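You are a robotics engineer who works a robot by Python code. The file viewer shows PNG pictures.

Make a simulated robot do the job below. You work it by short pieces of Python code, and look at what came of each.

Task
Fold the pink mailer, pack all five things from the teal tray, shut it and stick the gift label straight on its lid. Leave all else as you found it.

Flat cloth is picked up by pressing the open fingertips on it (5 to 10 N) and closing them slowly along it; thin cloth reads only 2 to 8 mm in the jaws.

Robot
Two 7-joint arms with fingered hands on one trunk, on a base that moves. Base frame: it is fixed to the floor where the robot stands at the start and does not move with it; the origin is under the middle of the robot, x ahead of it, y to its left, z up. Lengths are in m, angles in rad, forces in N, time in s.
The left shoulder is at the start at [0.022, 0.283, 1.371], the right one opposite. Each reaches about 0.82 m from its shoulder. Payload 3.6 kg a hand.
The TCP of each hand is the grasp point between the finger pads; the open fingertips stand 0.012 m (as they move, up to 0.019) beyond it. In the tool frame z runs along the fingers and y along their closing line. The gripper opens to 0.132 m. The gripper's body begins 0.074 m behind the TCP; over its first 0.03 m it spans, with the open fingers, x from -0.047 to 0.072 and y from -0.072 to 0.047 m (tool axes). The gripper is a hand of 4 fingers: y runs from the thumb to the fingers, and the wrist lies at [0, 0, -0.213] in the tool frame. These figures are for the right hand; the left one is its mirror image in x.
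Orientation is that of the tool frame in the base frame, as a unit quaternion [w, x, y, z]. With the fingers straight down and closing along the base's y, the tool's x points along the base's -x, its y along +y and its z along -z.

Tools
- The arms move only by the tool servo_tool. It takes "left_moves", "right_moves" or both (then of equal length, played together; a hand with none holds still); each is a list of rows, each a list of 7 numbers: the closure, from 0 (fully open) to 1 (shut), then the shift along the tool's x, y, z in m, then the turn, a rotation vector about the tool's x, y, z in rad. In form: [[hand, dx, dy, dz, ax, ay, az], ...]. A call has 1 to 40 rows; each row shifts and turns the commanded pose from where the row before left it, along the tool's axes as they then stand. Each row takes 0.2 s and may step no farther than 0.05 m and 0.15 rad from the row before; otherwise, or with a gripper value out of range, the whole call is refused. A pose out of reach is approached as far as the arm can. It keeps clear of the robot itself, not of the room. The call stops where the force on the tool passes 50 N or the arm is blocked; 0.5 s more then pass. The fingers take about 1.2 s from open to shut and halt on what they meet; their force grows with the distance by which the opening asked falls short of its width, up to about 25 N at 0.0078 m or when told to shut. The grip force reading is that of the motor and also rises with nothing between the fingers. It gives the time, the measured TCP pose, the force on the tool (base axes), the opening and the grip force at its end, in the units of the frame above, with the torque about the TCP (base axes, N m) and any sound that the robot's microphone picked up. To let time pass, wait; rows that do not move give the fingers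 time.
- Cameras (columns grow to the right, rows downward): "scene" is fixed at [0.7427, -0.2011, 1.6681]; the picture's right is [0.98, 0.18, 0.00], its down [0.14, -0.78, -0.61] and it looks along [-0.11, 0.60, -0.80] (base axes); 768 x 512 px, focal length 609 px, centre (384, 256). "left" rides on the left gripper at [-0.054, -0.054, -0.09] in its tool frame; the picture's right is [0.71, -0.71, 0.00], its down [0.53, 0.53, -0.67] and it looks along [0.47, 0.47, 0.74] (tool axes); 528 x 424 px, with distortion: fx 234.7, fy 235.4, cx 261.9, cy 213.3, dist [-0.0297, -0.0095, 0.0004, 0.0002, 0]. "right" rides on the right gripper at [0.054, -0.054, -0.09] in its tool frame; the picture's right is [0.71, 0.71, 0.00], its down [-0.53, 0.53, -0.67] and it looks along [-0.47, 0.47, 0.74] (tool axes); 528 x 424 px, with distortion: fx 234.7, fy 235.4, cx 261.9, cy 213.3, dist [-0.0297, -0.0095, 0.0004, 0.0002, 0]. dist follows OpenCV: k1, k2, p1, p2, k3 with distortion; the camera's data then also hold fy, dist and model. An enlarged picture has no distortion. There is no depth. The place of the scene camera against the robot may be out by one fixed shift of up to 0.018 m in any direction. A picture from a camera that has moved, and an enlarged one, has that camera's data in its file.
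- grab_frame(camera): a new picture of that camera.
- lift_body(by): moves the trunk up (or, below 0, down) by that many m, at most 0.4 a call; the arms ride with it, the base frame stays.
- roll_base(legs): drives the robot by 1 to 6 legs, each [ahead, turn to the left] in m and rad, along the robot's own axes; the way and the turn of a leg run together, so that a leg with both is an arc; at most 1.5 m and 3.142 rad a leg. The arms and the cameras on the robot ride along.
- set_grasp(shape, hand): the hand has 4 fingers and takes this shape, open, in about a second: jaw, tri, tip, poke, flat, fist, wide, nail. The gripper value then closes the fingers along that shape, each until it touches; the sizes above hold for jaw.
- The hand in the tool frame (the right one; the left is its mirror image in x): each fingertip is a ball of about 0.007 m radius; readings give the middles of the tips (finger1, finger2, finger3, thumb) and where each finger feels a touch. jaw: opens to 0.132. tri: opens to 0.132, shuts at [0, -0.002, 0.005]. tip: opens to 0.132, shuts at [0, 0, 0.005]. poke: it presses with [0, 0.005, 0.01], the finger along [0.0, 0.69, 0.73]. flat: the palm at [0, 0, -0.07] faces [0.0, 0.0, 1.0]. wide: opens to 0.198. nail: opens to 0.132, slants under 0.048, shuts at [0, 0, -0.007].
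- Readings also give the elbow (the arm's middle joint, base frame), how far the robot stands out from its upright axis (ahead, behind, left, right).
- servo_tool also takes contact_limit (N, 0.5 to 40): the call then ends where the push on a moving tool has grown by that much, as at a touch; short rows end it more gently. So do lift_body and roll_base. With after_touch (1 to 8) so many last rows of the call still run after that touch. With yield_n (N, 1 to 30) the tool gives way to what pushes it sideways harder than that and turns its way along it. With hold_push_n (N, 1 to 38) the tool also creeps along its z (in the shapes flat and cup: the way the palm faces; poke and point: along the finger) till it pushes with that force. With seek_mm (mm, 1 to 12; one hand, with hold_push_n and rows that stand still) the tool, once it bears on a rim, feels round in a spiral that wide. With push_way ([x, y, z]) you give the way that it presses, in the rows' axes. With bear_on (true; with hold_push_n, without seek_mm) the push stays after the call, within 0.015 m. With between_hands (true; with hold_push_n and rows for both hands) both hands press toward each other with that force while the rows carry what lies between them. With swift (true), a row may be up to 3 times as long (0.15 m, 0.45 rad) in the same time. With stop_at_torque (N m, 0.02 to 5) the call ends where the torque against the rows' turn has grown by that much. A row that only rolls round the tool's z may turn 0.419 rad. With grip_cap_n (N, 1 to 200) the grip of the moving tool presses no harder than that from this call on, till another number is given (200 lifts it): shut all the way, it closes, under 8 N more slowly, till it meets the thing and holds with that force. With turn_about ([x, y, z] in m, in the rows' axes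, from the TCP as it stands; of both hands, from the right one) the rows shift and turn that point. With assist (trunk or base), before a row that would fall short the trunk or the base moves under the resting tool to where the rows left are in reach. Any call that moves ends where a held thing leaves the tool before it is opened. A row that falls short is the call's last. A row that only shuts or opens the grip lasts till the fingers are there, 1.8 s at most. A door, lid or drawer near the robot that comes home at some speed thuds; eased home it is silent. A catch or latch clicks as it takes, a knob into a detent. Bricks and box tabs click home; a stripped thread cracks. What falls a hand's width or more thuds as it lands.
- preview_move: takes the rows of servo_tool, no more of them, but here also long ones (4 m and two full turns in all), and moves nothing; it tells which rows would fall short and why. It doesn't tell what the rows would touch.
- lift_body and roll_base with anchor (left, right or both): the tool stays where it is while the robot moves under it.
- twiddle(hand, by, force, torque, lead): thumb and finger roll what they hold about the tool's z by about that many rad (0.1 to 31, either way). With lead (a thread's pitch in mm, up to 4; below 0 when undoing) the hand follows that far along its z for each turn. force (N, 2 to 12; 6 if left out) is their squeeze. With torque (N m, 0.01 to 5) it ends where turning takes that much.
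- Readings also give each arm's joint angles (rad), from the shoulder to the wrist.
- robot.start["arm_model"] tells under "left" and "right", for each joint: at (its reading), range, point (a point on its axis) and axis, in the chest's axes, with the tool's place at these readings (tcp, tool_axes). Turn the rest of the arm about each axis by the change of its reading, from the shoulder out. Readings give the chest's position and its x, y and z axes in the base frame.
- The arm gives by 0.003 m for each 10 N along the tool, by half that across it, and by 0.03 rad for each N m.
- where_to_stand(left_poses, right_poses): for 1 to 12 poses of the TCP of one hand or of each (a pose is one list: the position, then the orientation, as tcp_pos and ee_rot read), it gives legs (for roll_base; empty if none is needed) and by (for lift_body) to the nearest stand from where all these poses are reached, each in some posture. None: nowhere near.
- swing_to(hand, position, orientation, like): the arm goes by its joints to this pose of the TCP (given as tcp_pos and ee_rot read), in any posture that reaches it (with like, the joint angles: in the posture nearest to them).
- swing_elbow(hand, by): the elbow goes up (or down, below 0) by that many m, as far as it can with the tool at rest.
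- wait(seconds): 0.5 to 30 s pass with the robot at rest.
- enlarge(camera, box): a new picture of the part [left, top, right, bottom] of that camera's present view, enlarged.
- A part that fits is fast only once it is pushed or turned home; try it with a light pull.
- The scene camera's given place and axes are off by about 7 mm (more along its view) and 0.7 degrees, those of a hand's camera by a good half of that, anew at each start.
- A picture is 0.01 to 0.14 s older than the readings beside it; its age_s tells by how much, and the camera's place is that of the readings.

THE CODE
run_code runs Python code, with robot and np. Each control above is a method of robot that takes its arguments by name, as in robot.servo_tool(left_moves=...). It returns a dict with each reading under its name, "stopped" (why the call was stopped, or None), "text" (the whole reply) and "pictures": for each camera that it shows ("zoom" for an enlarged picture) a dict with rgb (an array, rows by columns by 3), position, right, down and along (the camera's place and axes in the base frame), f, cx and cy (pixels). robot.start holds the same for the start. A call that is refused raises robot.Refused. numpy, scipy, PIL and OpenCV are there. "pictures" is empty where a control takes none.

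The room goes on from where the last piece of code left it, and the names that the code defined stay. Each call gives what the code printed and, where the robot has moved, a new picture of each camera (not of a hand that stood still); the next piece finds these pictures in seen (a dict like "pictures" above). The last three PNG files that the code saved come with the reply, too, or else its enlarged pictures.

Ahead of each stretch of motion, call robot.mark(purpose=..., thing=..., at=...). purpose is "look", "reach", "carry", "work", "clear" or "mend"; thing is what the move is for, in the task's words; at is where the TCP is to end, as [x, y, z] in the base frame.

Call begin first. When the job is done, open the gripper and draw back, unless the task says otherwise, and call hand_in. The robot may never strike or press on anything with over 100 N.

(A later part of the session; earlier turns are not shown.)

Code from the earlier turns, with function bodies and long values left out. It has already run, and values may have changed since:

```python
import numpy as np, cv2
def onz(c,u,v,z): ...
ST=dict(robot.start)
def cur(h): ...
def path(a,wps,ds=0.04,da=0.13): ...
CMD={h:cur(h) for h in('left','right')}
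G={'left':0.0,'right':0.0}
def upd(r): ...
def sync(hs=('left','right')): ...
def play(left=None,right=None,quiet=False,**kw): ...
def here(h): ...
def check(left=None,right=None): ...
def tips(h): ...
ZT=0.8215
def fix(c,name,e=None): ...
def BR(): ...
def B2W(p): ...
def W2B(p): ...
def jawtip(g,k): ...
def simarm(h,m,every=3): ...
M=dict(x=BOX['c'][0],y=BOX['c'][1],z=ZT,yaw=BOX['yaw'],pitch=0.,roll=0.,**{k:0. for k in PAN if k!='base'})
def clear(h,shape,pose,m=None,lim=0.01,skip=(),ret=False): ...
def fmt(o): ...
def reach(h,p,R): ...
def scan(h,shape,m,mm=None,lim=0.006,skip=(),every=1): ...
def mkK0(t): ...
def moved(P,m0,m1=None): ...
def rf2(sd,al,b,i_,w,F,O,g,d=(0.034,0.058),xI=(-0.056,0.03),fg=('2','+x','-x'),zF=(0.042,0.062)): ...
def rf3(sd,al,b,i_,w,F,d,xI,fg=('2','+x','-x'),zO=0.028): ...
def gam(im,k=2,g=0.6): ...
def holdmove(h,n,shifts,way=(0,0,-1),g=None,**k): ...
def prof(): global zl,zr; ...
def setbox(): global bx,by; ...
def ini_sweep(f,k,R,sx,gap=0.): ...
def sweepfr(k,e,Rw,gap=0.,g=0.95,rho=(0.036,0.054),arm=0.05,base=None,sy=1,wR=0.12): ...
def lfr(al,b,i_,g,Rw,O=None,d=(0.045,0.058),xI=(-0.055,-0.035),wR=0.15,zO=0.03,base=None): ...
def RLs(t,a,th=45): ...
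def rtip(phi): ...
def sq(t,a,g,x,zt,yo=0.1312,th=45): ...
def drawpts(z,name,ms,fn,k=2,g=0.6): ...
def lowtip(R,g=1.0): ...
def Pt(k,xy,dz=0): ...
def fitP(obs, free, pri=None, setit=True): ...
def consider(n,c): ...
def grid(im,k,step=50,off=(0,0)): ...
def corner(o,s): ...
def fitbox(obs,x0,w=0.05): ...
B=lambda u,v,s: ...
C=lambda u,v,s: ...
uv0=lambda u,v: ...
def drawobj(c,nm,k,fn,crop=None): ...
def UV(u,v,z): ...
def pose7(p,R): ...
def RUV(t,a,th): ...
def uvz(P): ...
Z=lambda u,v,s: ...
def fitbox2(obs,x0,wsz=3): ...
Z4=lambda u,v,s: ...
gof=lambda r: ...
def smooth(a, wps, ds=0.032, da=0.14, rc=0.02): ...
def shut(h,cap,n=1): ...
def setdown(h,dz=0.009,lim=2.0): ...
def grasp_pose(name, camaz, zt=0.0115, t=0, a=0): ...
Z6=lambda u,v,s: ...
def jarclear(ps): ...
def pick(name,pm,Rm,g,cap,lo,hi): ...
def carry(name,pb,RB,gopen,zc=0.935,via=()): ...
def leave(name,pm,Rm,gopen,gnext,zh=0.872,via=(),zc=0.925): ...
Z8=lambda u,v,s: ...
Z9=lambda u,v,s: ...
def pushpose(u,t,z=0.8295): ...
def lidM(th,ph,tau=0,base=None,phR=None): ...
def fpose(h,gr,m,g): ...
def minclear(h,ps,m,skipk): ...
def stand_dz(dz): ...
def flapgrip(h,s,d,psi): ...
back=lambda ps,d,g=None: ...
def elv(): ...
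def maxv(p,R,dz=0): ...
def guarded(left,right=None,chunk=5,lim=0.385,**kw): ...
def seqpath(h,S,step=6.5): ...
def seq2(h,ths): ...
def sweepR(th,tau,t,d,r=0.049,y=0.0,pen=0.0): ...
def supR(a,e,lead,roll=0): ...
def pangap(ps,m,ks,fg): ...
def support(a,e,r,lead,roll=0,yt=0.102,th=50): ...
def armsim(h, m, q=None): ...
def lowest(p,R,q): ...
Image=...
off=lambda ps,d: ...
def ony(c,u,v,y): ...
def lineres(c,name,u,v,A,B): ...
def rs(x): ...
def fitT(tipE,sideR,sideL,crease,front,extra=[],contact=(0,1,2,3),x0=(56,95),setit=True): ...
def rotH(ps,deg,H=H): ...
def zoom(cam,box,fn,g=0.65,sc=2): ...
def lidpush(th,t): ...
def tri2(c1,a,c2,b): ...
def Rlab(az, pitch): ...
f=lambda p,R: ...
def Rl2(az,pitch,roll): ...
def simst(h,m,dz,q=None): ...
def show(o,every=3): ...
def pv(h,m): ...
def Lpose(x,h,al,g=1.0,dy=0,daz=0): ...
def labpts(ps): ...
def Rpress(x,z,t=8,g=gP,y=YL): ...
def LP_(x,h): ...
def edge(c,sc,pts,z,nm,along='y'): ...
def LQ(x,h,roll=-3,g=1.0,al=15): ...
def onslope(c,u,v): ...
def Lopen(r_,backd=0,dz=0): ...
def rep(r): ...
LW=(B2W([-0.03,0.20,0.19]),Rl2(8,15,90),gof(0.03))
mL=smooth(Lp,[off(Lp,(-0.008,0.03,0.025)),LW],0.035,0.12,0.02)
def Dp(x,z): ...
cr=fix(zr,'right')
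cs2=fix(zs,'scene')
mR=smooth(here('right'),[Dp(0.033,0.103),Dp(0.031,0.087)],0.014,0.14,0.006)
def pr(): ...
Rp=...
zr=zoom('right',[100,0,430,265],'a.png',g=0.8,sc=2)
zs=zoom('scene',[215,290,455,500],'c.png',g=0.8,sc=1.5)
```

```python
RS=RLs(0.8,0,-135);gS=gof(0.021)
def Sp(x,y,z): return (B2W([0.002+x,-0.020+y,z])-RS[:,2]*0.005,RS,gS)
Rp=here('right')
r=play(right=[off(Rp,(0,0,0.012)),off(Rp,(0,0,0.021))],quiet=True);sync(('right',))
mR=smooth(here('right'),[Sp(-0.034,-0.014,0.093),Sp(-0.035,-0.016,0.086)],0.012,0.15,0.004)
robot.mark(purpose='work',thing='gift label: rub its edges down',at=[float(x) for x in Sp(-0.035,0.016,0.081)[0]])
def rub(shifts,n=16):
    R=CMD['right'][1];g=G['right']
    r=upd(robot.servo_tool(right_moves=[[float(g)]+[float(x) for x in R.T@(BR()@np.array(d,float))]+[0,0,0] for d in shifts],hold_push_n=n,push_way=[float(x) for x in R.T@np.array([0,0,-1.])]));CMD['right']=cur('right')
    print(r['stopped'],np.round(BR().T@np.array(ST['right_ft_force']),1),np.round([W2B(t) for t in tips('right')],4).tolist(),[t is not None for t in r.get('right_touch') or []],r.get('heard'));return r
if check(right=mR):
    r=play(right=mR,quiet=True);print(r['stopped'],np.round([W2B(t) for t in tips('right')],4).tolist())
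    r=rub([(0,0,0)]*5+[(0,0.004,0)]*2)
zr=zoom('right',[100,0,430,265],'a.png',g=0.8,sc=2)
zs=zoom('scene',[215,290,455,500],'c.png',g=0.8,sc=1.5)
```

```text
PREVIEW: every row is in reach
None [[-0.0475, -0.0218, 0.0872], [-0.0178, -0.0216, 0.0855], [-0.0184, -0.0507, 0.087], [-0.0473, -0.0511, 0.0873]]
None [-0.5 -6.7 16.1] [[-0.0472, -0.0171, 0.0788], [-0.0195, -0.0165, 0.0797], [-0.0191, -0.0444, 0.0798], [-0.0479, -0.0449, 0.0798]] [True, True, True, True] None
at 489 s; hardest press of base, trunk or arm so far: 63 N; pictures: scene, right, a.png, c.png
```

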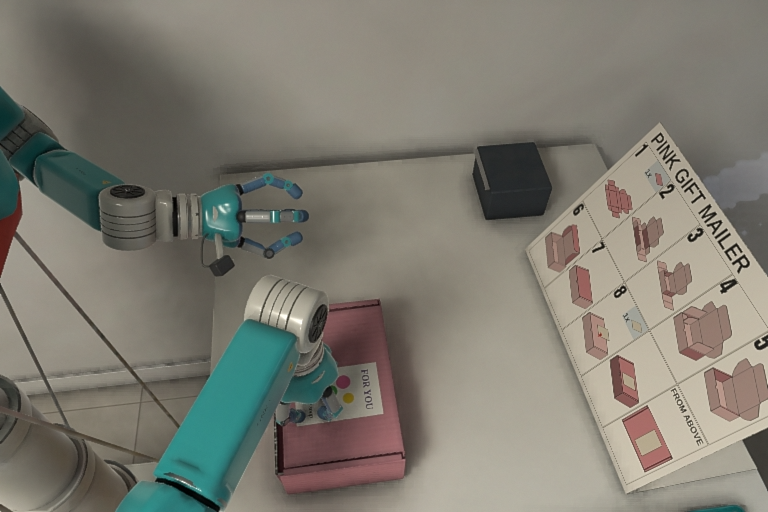

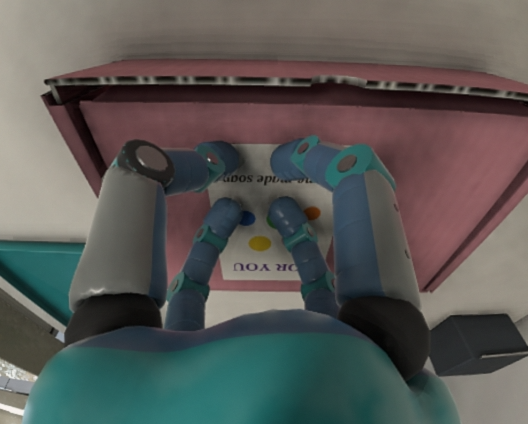

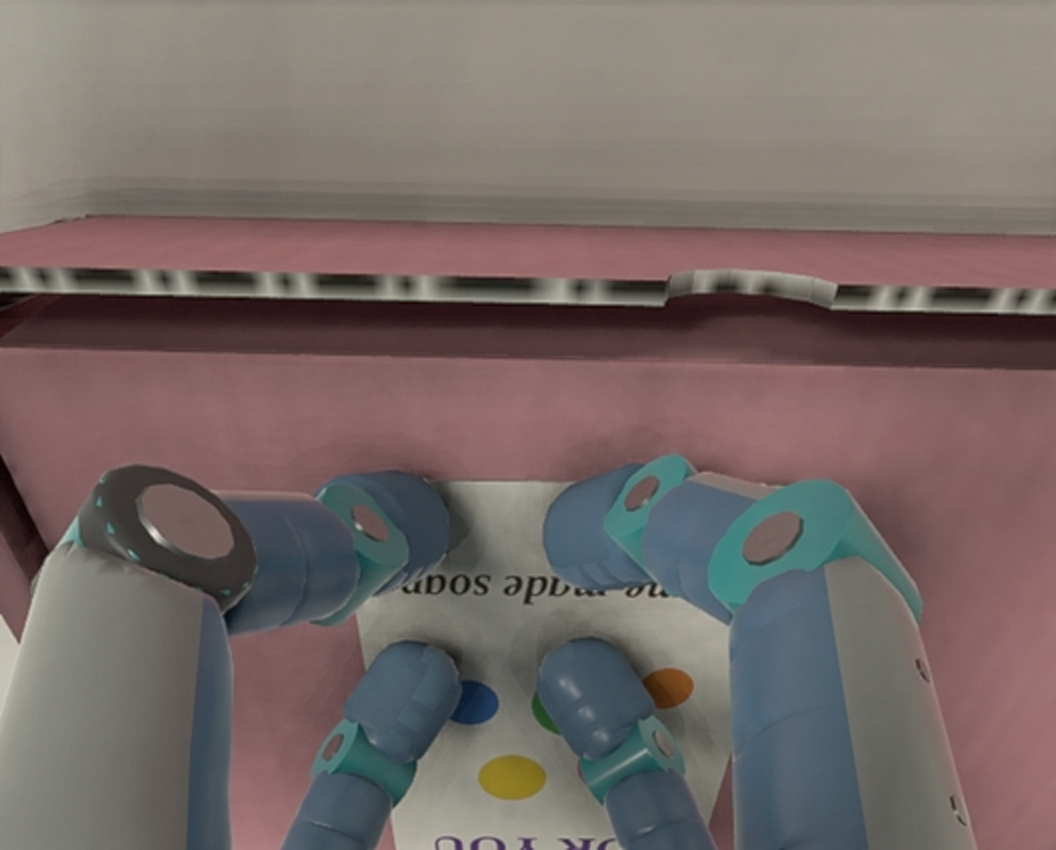

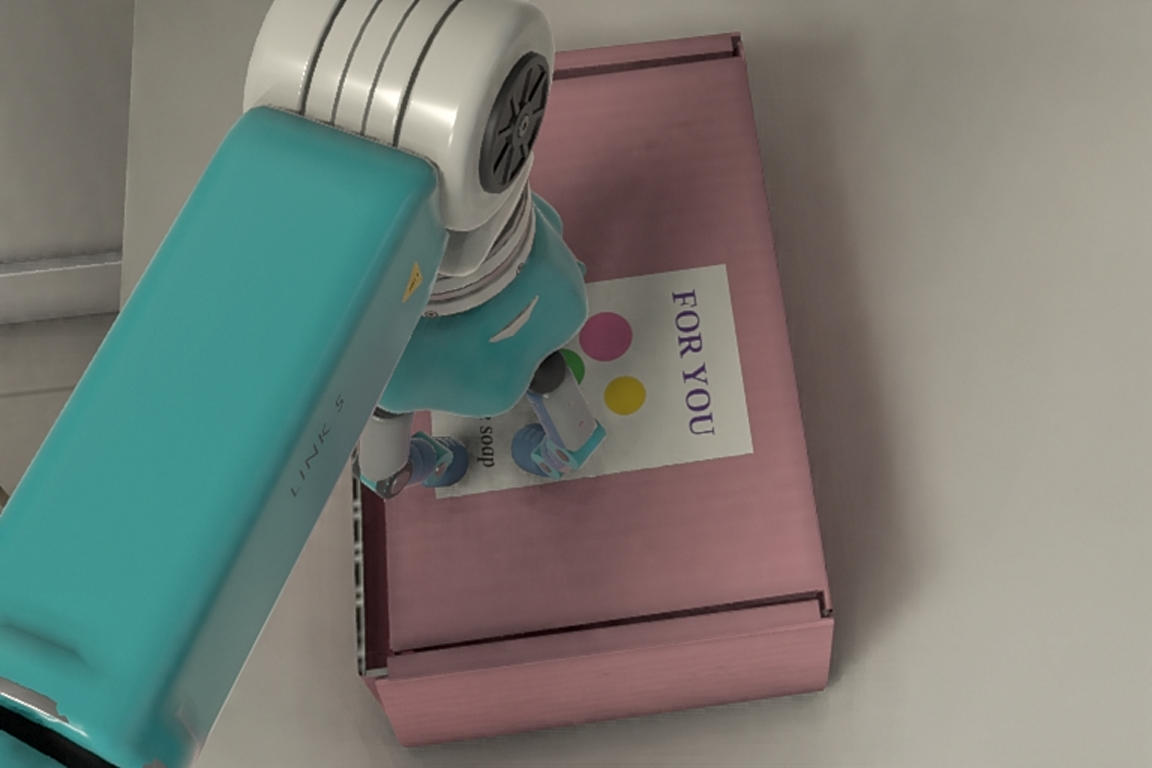

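```python
robot.mark(purpose='work',thing='gift label: rub its edges down',at=[float(x) for x in Sp(-0.015,-0.016,0.081)[0]])
sh=[(0,0.0068,0)]*4+[(0.0077,0,0)]*9+[(0,-0.0072,0)]*5+[(-0.0075,0,0)]*7
r=rub(sh,14)
zr=zoom('right',[100,0,430,265],'a.png',g=0.8,sc=2)
zs=zoom('scene',[215,290,455,500],'c.png',g=0.8,sc=1.5)
```

```text
None [ 3.9 -0.1 11.6] [[-0.0296, -0.0221, 0.0779], [-0.0011, -0.0222, 0.0778], [-0.0011, -0.0501, 0.0786], [-0.0305, -0.0502, 0.0776]] [True, True, True, True] None
at 495 s; hardest press of base, trunk or arm so far: 63 N; pictures: scene, right, a.png, c.png
```

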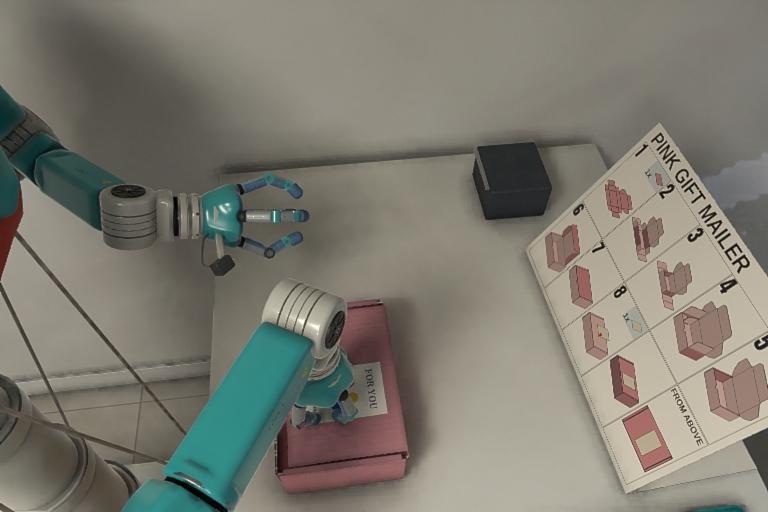

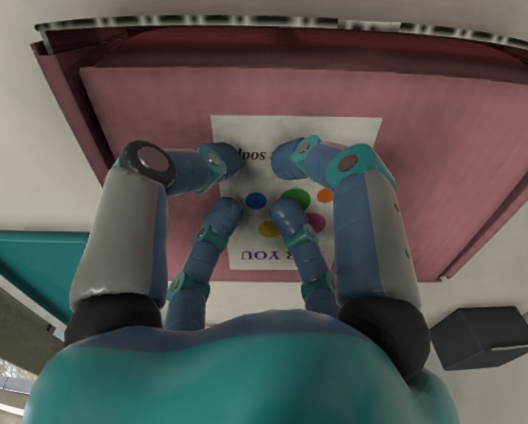

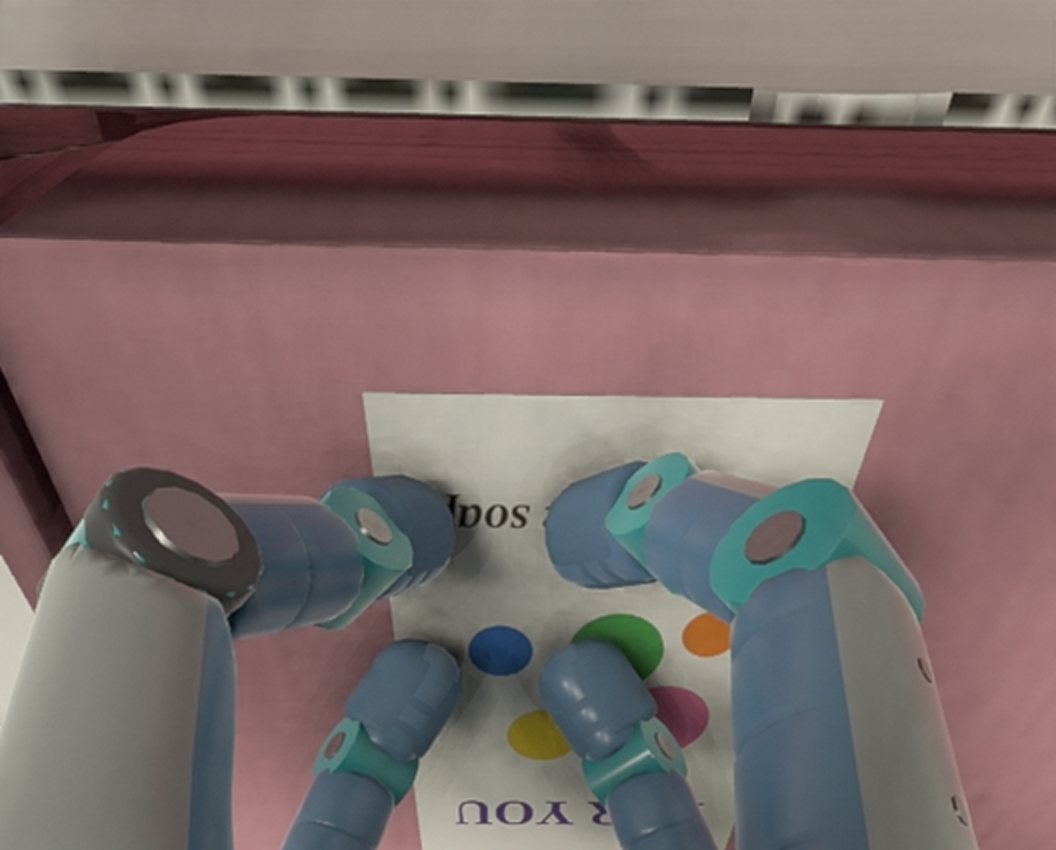

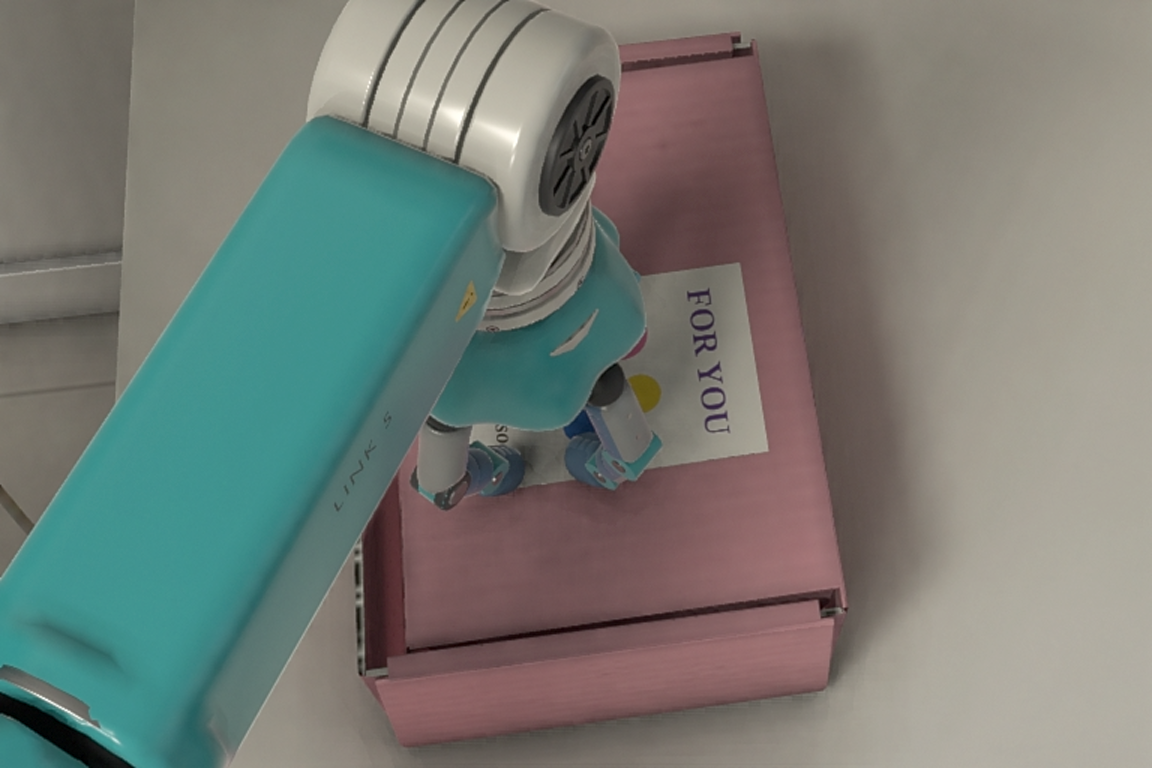

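```python
cs2=fix(zs,'scene')
edge(cs2,1.5,((757,55),(844,590)),0.0722,'S back');edge(cs2,1.5,((407,648),(838,588)),0.0722,'S lid right','x')
for nm,u,v in(('oR back top',834,617),('oR front top',376,681),('oL back top',740,33),('label farR',769,451),('label farL',738,263)): print(nm,np.round(W2B(onz(cs2,u/1.5,v/1.5,ZT+0.0735)),4))
gS=gof(0.021)
for t in (10,15,20):
    ps=Rpress(0.083,0.081,t,gS,y=-0.03);print(t,reach('right',ps[0],ps[1]),fmt(clear('right','jaw',ps,dict(M,back=85.7,lid=94.3),0.006)))
    print(pv('right',[off(here('right'),(0,0,0.02)),off(ps,(0,0,0.012)),ps]))
```

```text
S back [0.0847 0.1098 0.0722] [ 0.0828 -0.1111  0.0722] angle -0.49
S lid right [-0.0671 -0.1098  0.0722] [ 0.0808 -0.1101  0.0722] angle -0.11
oR back top [ 0.0777 -0.1202  0.0735]
oR front top [-0.0778 -0.1198  0.0735]
oL back top [0.0792 0.1204 0.0735]
label farR [ 0.0645 -0.0581  0.0735]
label farL [0.064  0.0175 0.0735]
10 q[ 1.12 -0.09 -0.89  0.51  0.74 -1.22 -0.06] e0.0001 elbow z1.200 v-0.226 +x_d/lid:1 t_d/lid:1 +x_d/back:1 t_d/back:1
every row is in reach
15 q[ 1.04 -0.02 -0.93  0.73  0.65 -1.24  0.06] e0.0001 elbow z1.180 v-0.252 +x_d/lid:1 t_d/lid:1 +x_d/back:1 t_d/back:1
every row is in reach
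20 q[ 0.99  0.03 -0.97  0.87  0.56 -1.23  0.15] e0.0000 elbow z1.167 v-0.269 t_d/lid:1 +x_d/lid:1 +x_d/back:1 t_d/back:1
every row is in reach
at 495 s; hardest press of base, trunk or arm so far: 63 N; pictures: scene
```

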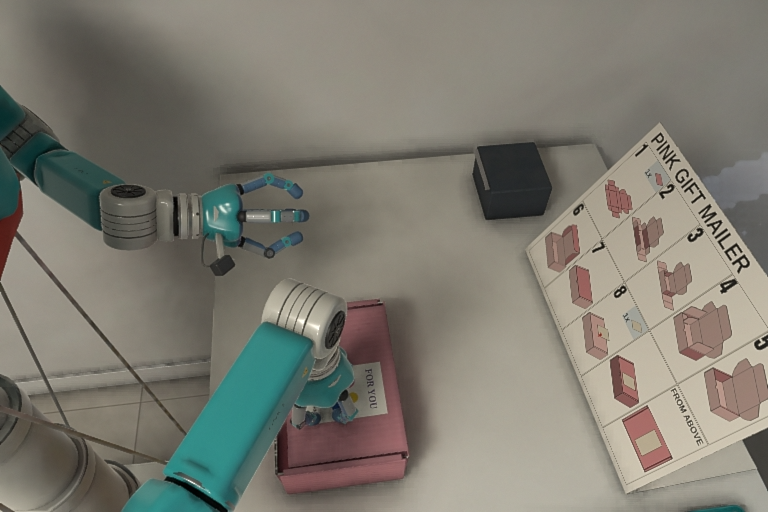

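```python
Rp=here('right');ps=Rpress(0.084,0.086,18,gS,y=-0.025)
robot.mark(purpose='mend',thing='lid and back wall of the pink mailer: draw them forward again',at=[float(x) for x in off(ps,(-0.007,0,-0.006))[0]])
r=play(right=[off(Rp,(0,0,0.009)),off(Rp,(0.002,0,0.020))],quiet=True);sync(('right',))
mR=smooth(here('right'),[off(ps,(-0.002,0,0.012)),ps],0.025,0.12,0.008)
for x in mR: print(np.round(min(W2B(x[0]+x[1]@jawtip(x[2],k))[2] for k in('t','2','+x','-x')),4),end=' ')
if check(right=mR):
    r=play(right=mR,quiet=True);print(r['stopped'],np.round([W2B(t) for t in tips('right')],4).tolist())
    r=rub([(0,0,0)]*4+[(-0.0025,0,0)]*4,20);print(r.get('right_touch'))
zr=zoom('right',[100,0,430,265],'a.png',g=0.8,sc=2)
zs=zoom('scene',[215,290,455,500],'c.png',g=0.8,sc=1.5)
```

```text
0.0937 0.0947 0.0958 0.0969 0.0949 0.086 PREVIEW: every row is in reach
None [[0.0832, -0.0097, 0.0839], [0.1117, -0.0101, 0.0948], [0.1113, -0.0399, 0.0936], [0.0836, -0.04, 0.0855]]
None [ 5.8 -1.9 21.5] [[0.0792, -0.0125, 0.08], [0.1056, -0.0093, 0.0886], [0.1053, -0.039, 0.0873], [0.0786, -0.0352, 0.081]] [True, False, False, True] None
[[0.0228, -0.0034, 0.0079], None, None, [0.004, -0.0184, 0.0109]]
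at 499 s; hardest press of base, trunk or arm so far: 63 N; pictures: scene, right, a.png, c.png
```

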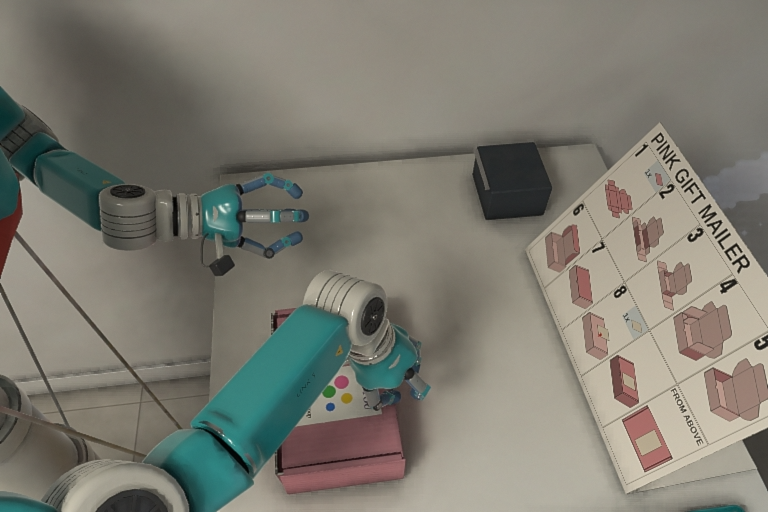

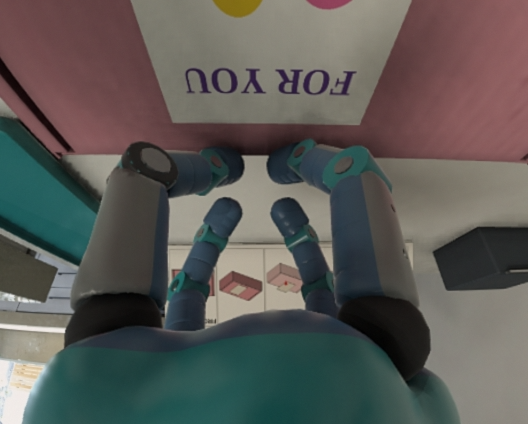

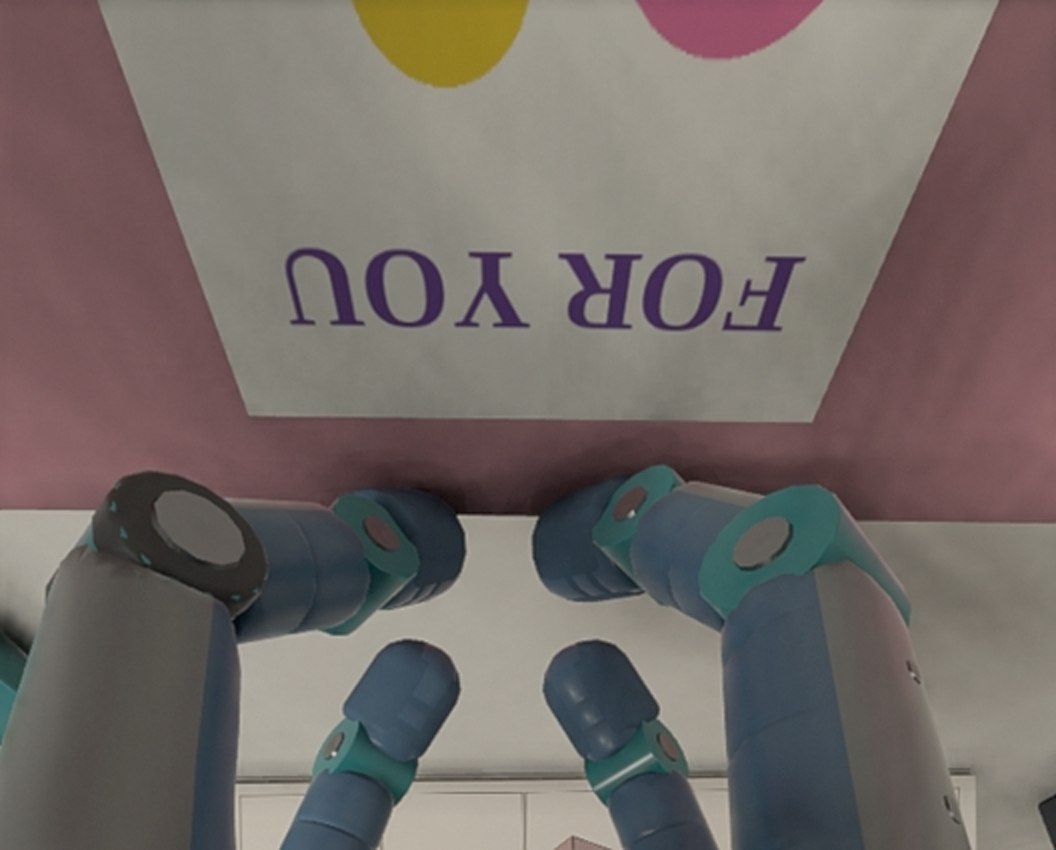

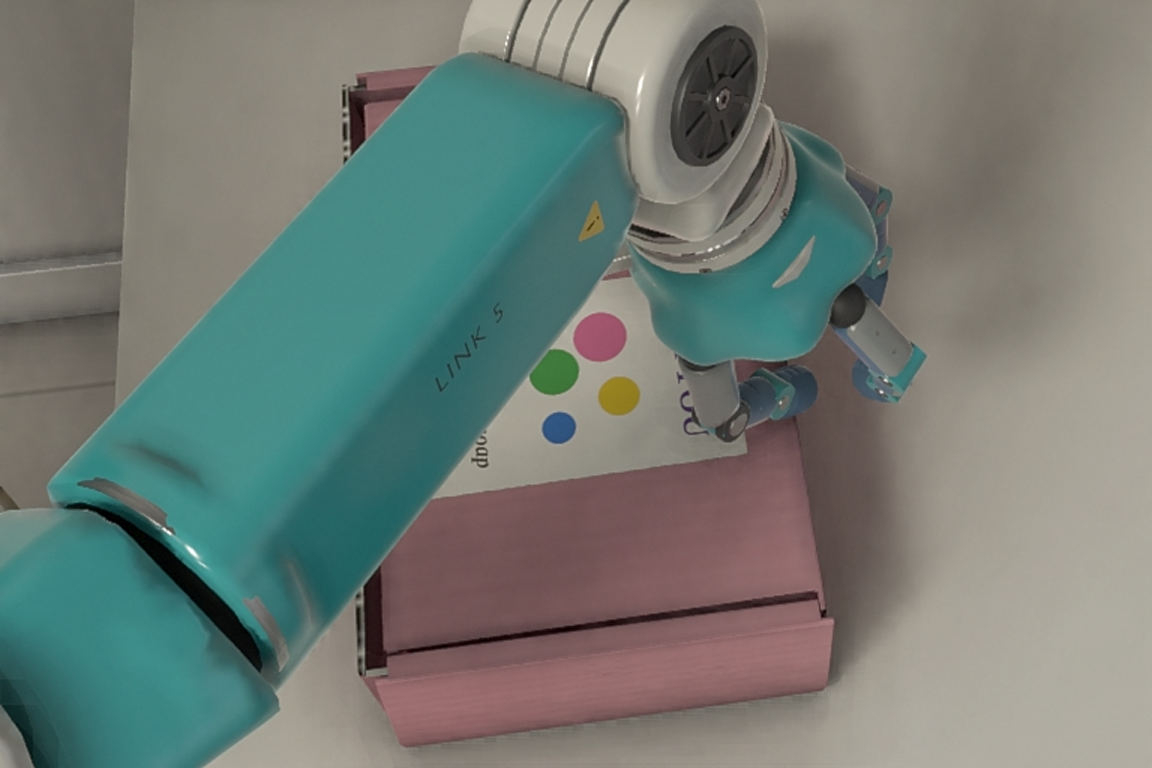

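```python
Rp=here('right');RE=(B2W([-0.06,-0.27,0.27]),RLs(25,10,-135),0.0)
mR=[off(Rp,(0.001,0,0.011))]+smooth(off(Rp,(0.001,0,0.011)),[off(Rp,(0.0,-0.005,0.065)),RE],0.04,0.12,0.03)
Lp=here('left');mL=path(Lp,[(Lp[0]+[0,0,0.0],Lp[1],0.0)]*1)
mL=[(Lp[0],Lp[1],Lp[2]*(1-min(1,(i+1)/5))) for i in range(len(mR))]
scan('right','jaw',[off(x,(0,0,-0.0095)) for x in mR[1:]],M,0.008);print(fmt(clear('left','jaw',mL[-1],M,0.03)));simarm('right',mR,4)
if check(left=mL,right=mR):
    robot.mark(purpose='clear',thing='pink mailer',at=[float(x) for x in RE[0]])
    r=play(left=mL,right=mR);sync()
zs=zoom('scene',[215,285,455,505],'a.png',g=0.8,sc=1.5)
```

```text
0 [ 0.99  0.03 -0.95  0.9   0.58 -1.28  0.14] e0.0001 elbow u0.471 v-0.267 z1.169
4 [ 0.87  0.38 -0.87  1.61  0.63 -1.61  0.25] e0.0000 elbow u0.465 v-0.384 z1.160
8 [ 0.64  0.79 -0.66  2.19  0.78 -1.71  0.27] e0.0000 elbow u0.399 v-0.516 z1.171
10 [ 0.54  0.94 -0.53  2.32  0.88 -1.68  0.25] e0.0000 elbow u0.364 v-0.557 z1.187
PREVIEW: every row is in reach
t 501.9 stopped: None
left p [0.5258, 0.3364, 1.0106] F [0.0, 1.0, -0.3] T [-0.01, 0.03, 0.0] gap 0.132 ff 0.0 q [-0.098, 0.41, -0.712, 2.126, -0.888, -1.038, 1.953] elbow [0.0871 0.382  1.037 ] v=0.341
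right p [0.6439, -0.1235, 1.0823] F [0.8, -0.7, 1.0] T [0.02, 0.0, -0.03] gap 0.1304 ff 0.0 q [0.522, 0.944, -0.534, 2.332, 0.869, -1.676, 0.26] elbow [ 0.5057 -0.4321  1.185 ] v=-0.559
  > left joints allow a turn about the tool's z of: [6.283, -1.571]
  > right joints allow a turn about the tool's z of: [3.142, -3.665]
  > hardest press of base, trunk or arm so far: 63 N
  > stops so far: 1
at 502 s; hardest press of base, trunk or arm so far: 63 N; pictures: scene, right, left, a.png
```

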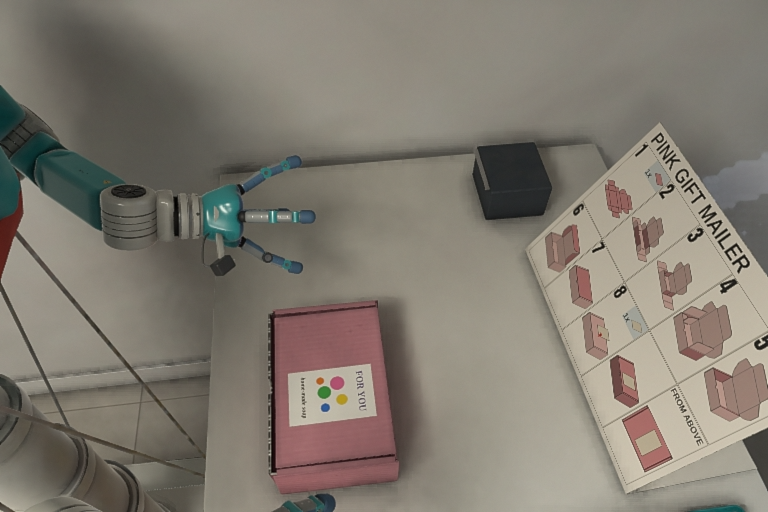

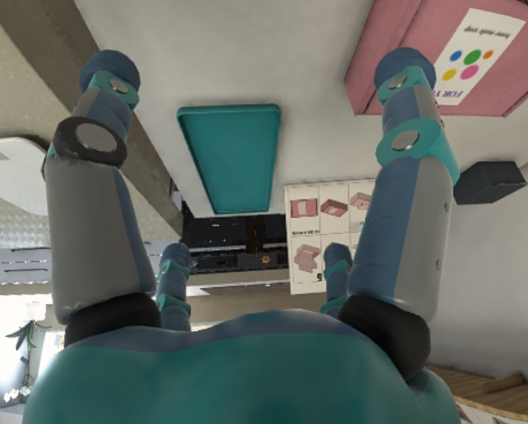

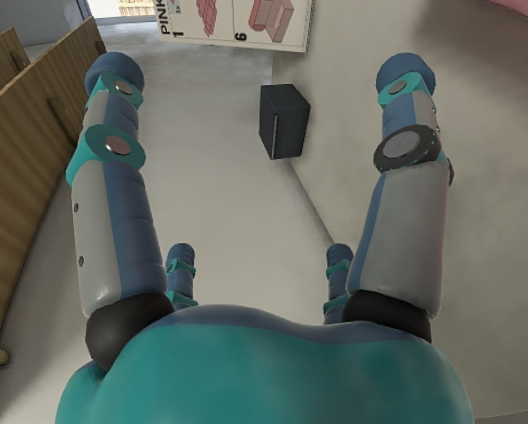

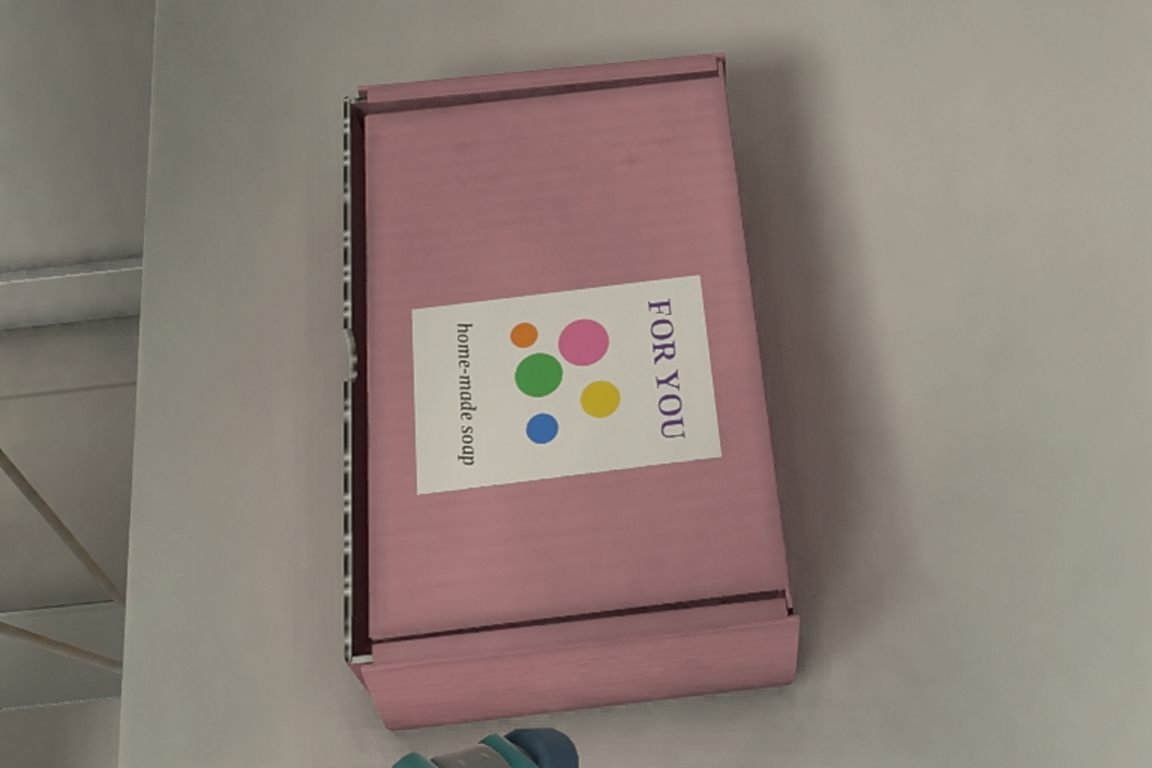

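```python
im0=zs['rgb'].astype(float)
r=upd(robot.wait(seconds=3))
zs=zoom('scene',[215,285,455,505],'a.png',g=0.8,sc=1.5);cs2=fix(zs,'scene')
print('change',np.abs(cv2.GaussianBlur(zs['rgb'].astype(float),(7,7),0)-cv2.GaussianBlur(im0,(7,7),0))[20:470,200:560].max())
P=lambda u,v,z=0.0735:W2B(onz(cs2,u/1.5,v/1.5,ZT+z))[:2]
lab=np.array([P(412,309),P(700,275),P(722,457),P(417,494)]);lid=np.array([P(365,116),P(718,76),P(785,590),P(371,638)])
an=lambda a,b:np.degrees(np.arctan2(*(b-a)[::-1]))
print('label long edges',round(an(lab[0],lab[1]),2),round(an(lab[3],lab[2]),2),'lid side edges',round(an(lid[0],lid[1]),2),round(an(lid[3],lid[2]),2))
print('label short edges',round(an(lab[3],lab[0]),2),round(an(lab[2],lab[1]),2),'lid front/back',round(an(lid[3],lid[0]),2),round(an(lid[2],lid[1]),2))
a=np.radians(an(lid[3],lid[2]));d=lab.mean(0)-lid.mean(0);print('label centre on lid',np.round([d@[np.cos(a),np.sin(a)],d@[-np.sin(a),np.cos(a)]],4),'size',np.round([np.linalg.norm(lab[0]-lab[1]),np.linalg.norm(lab[1]-lab[2])],4))
s0=robot.start['pictures']['scene']['rgb'];s1=robot.grab_frame(camera='scene')['pictures']['scene']['rgb']
Image.fromarray(np.vstack([s0,s1])).save('b.png')
z=zoom('right',[335,0,528,155],'c.png',g=0.8,sc=2)
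```

```text
change 4.1650390625
label long edges -0.55 -0.82 lid side edges -0.32 -1.44
label short edges 88.6 88.71 lid front/back 88.52 88.48
label centre on lid [ 0.0001 -0.0197] size [0.1133 0.076 ]
at 505 s; hardest press of base, trunk or arm so far: 63 N; pictures: scene, a.png, b.png, c.png
```

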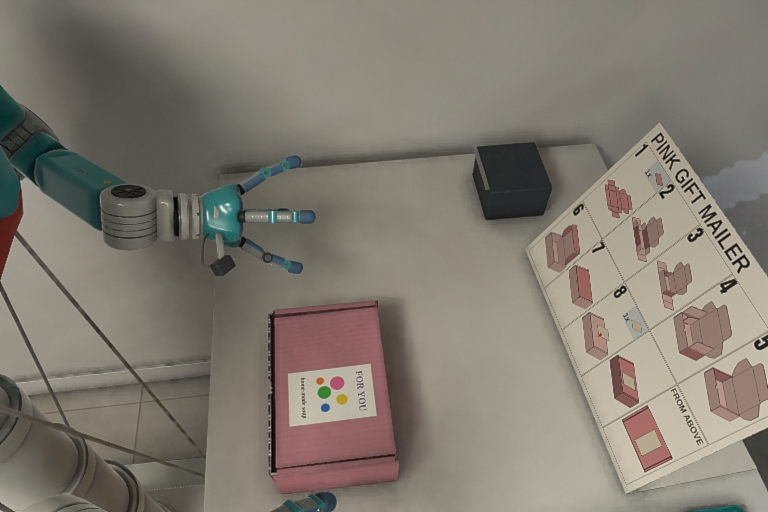

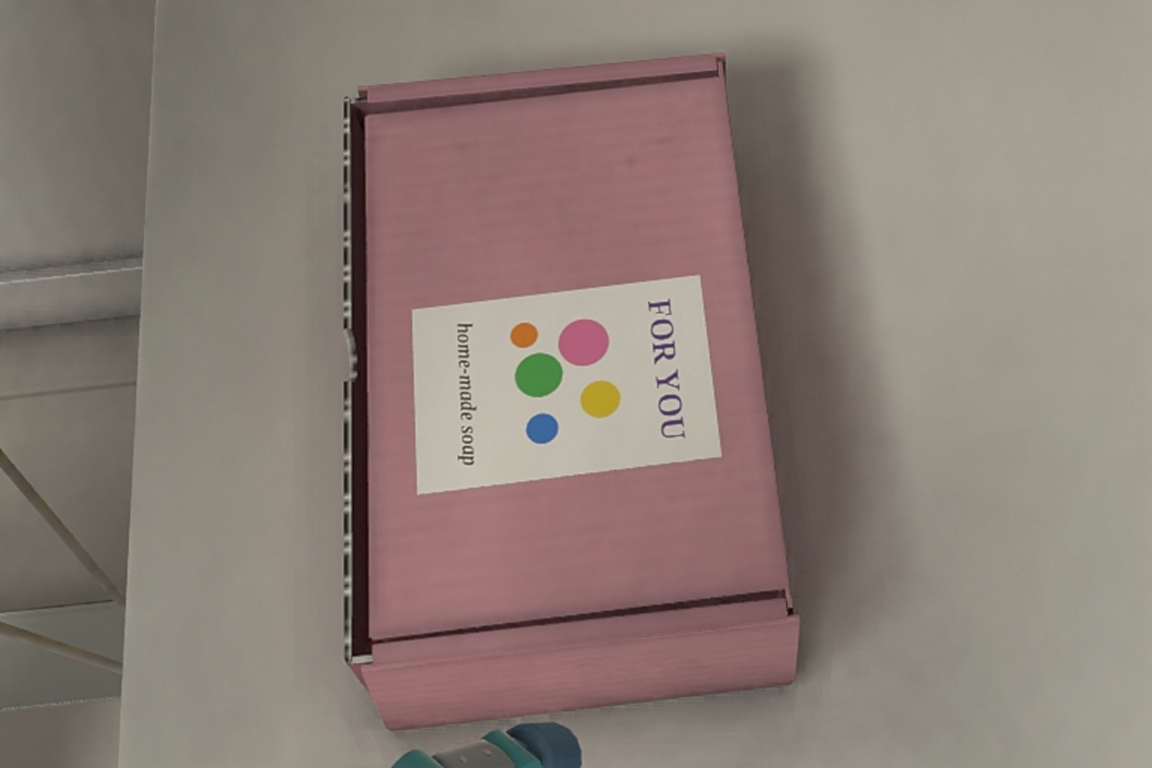

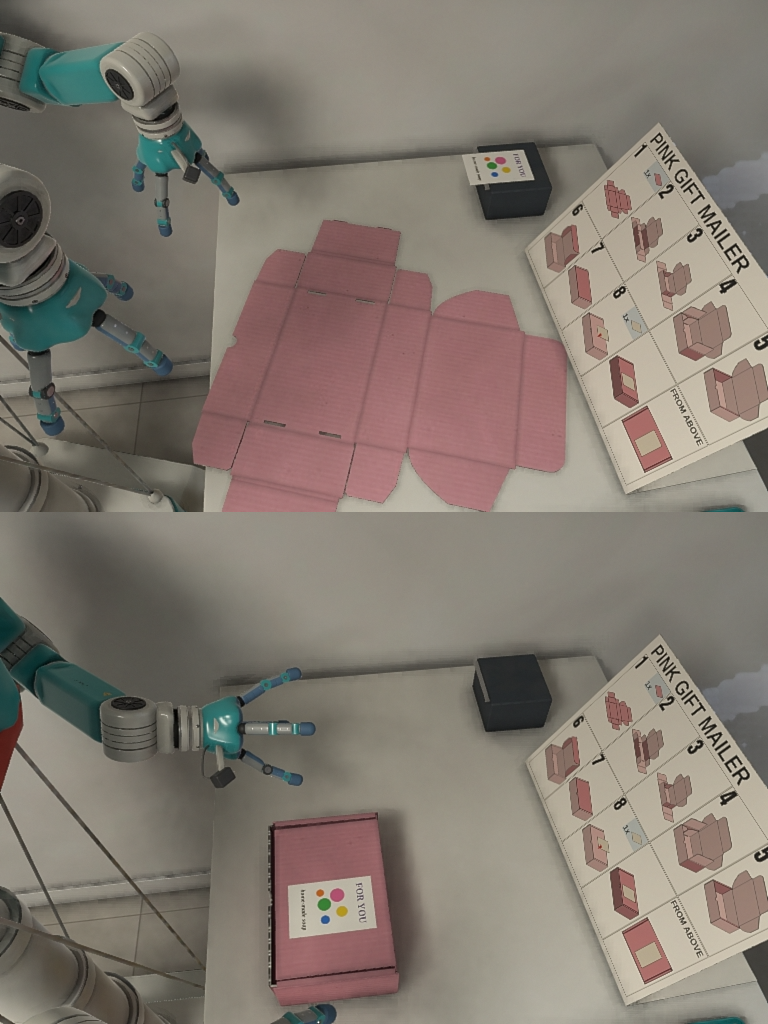

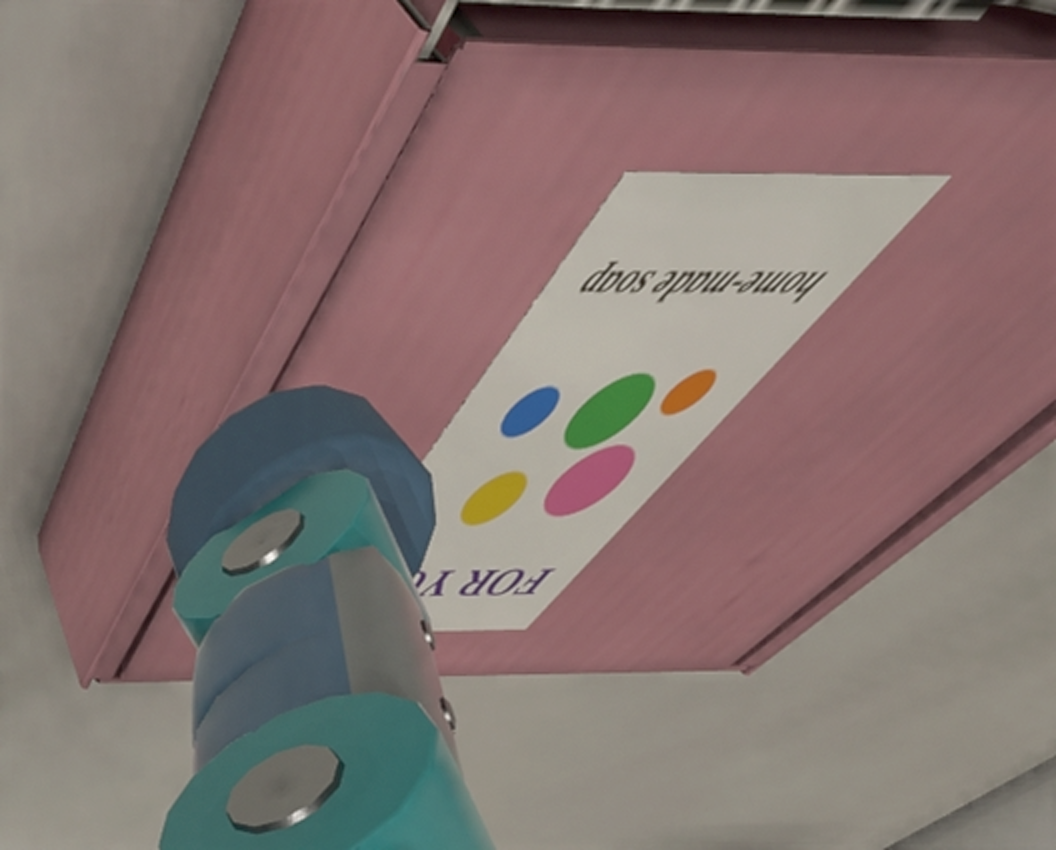

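Request:
hand_in()

```text
Handed in.
```

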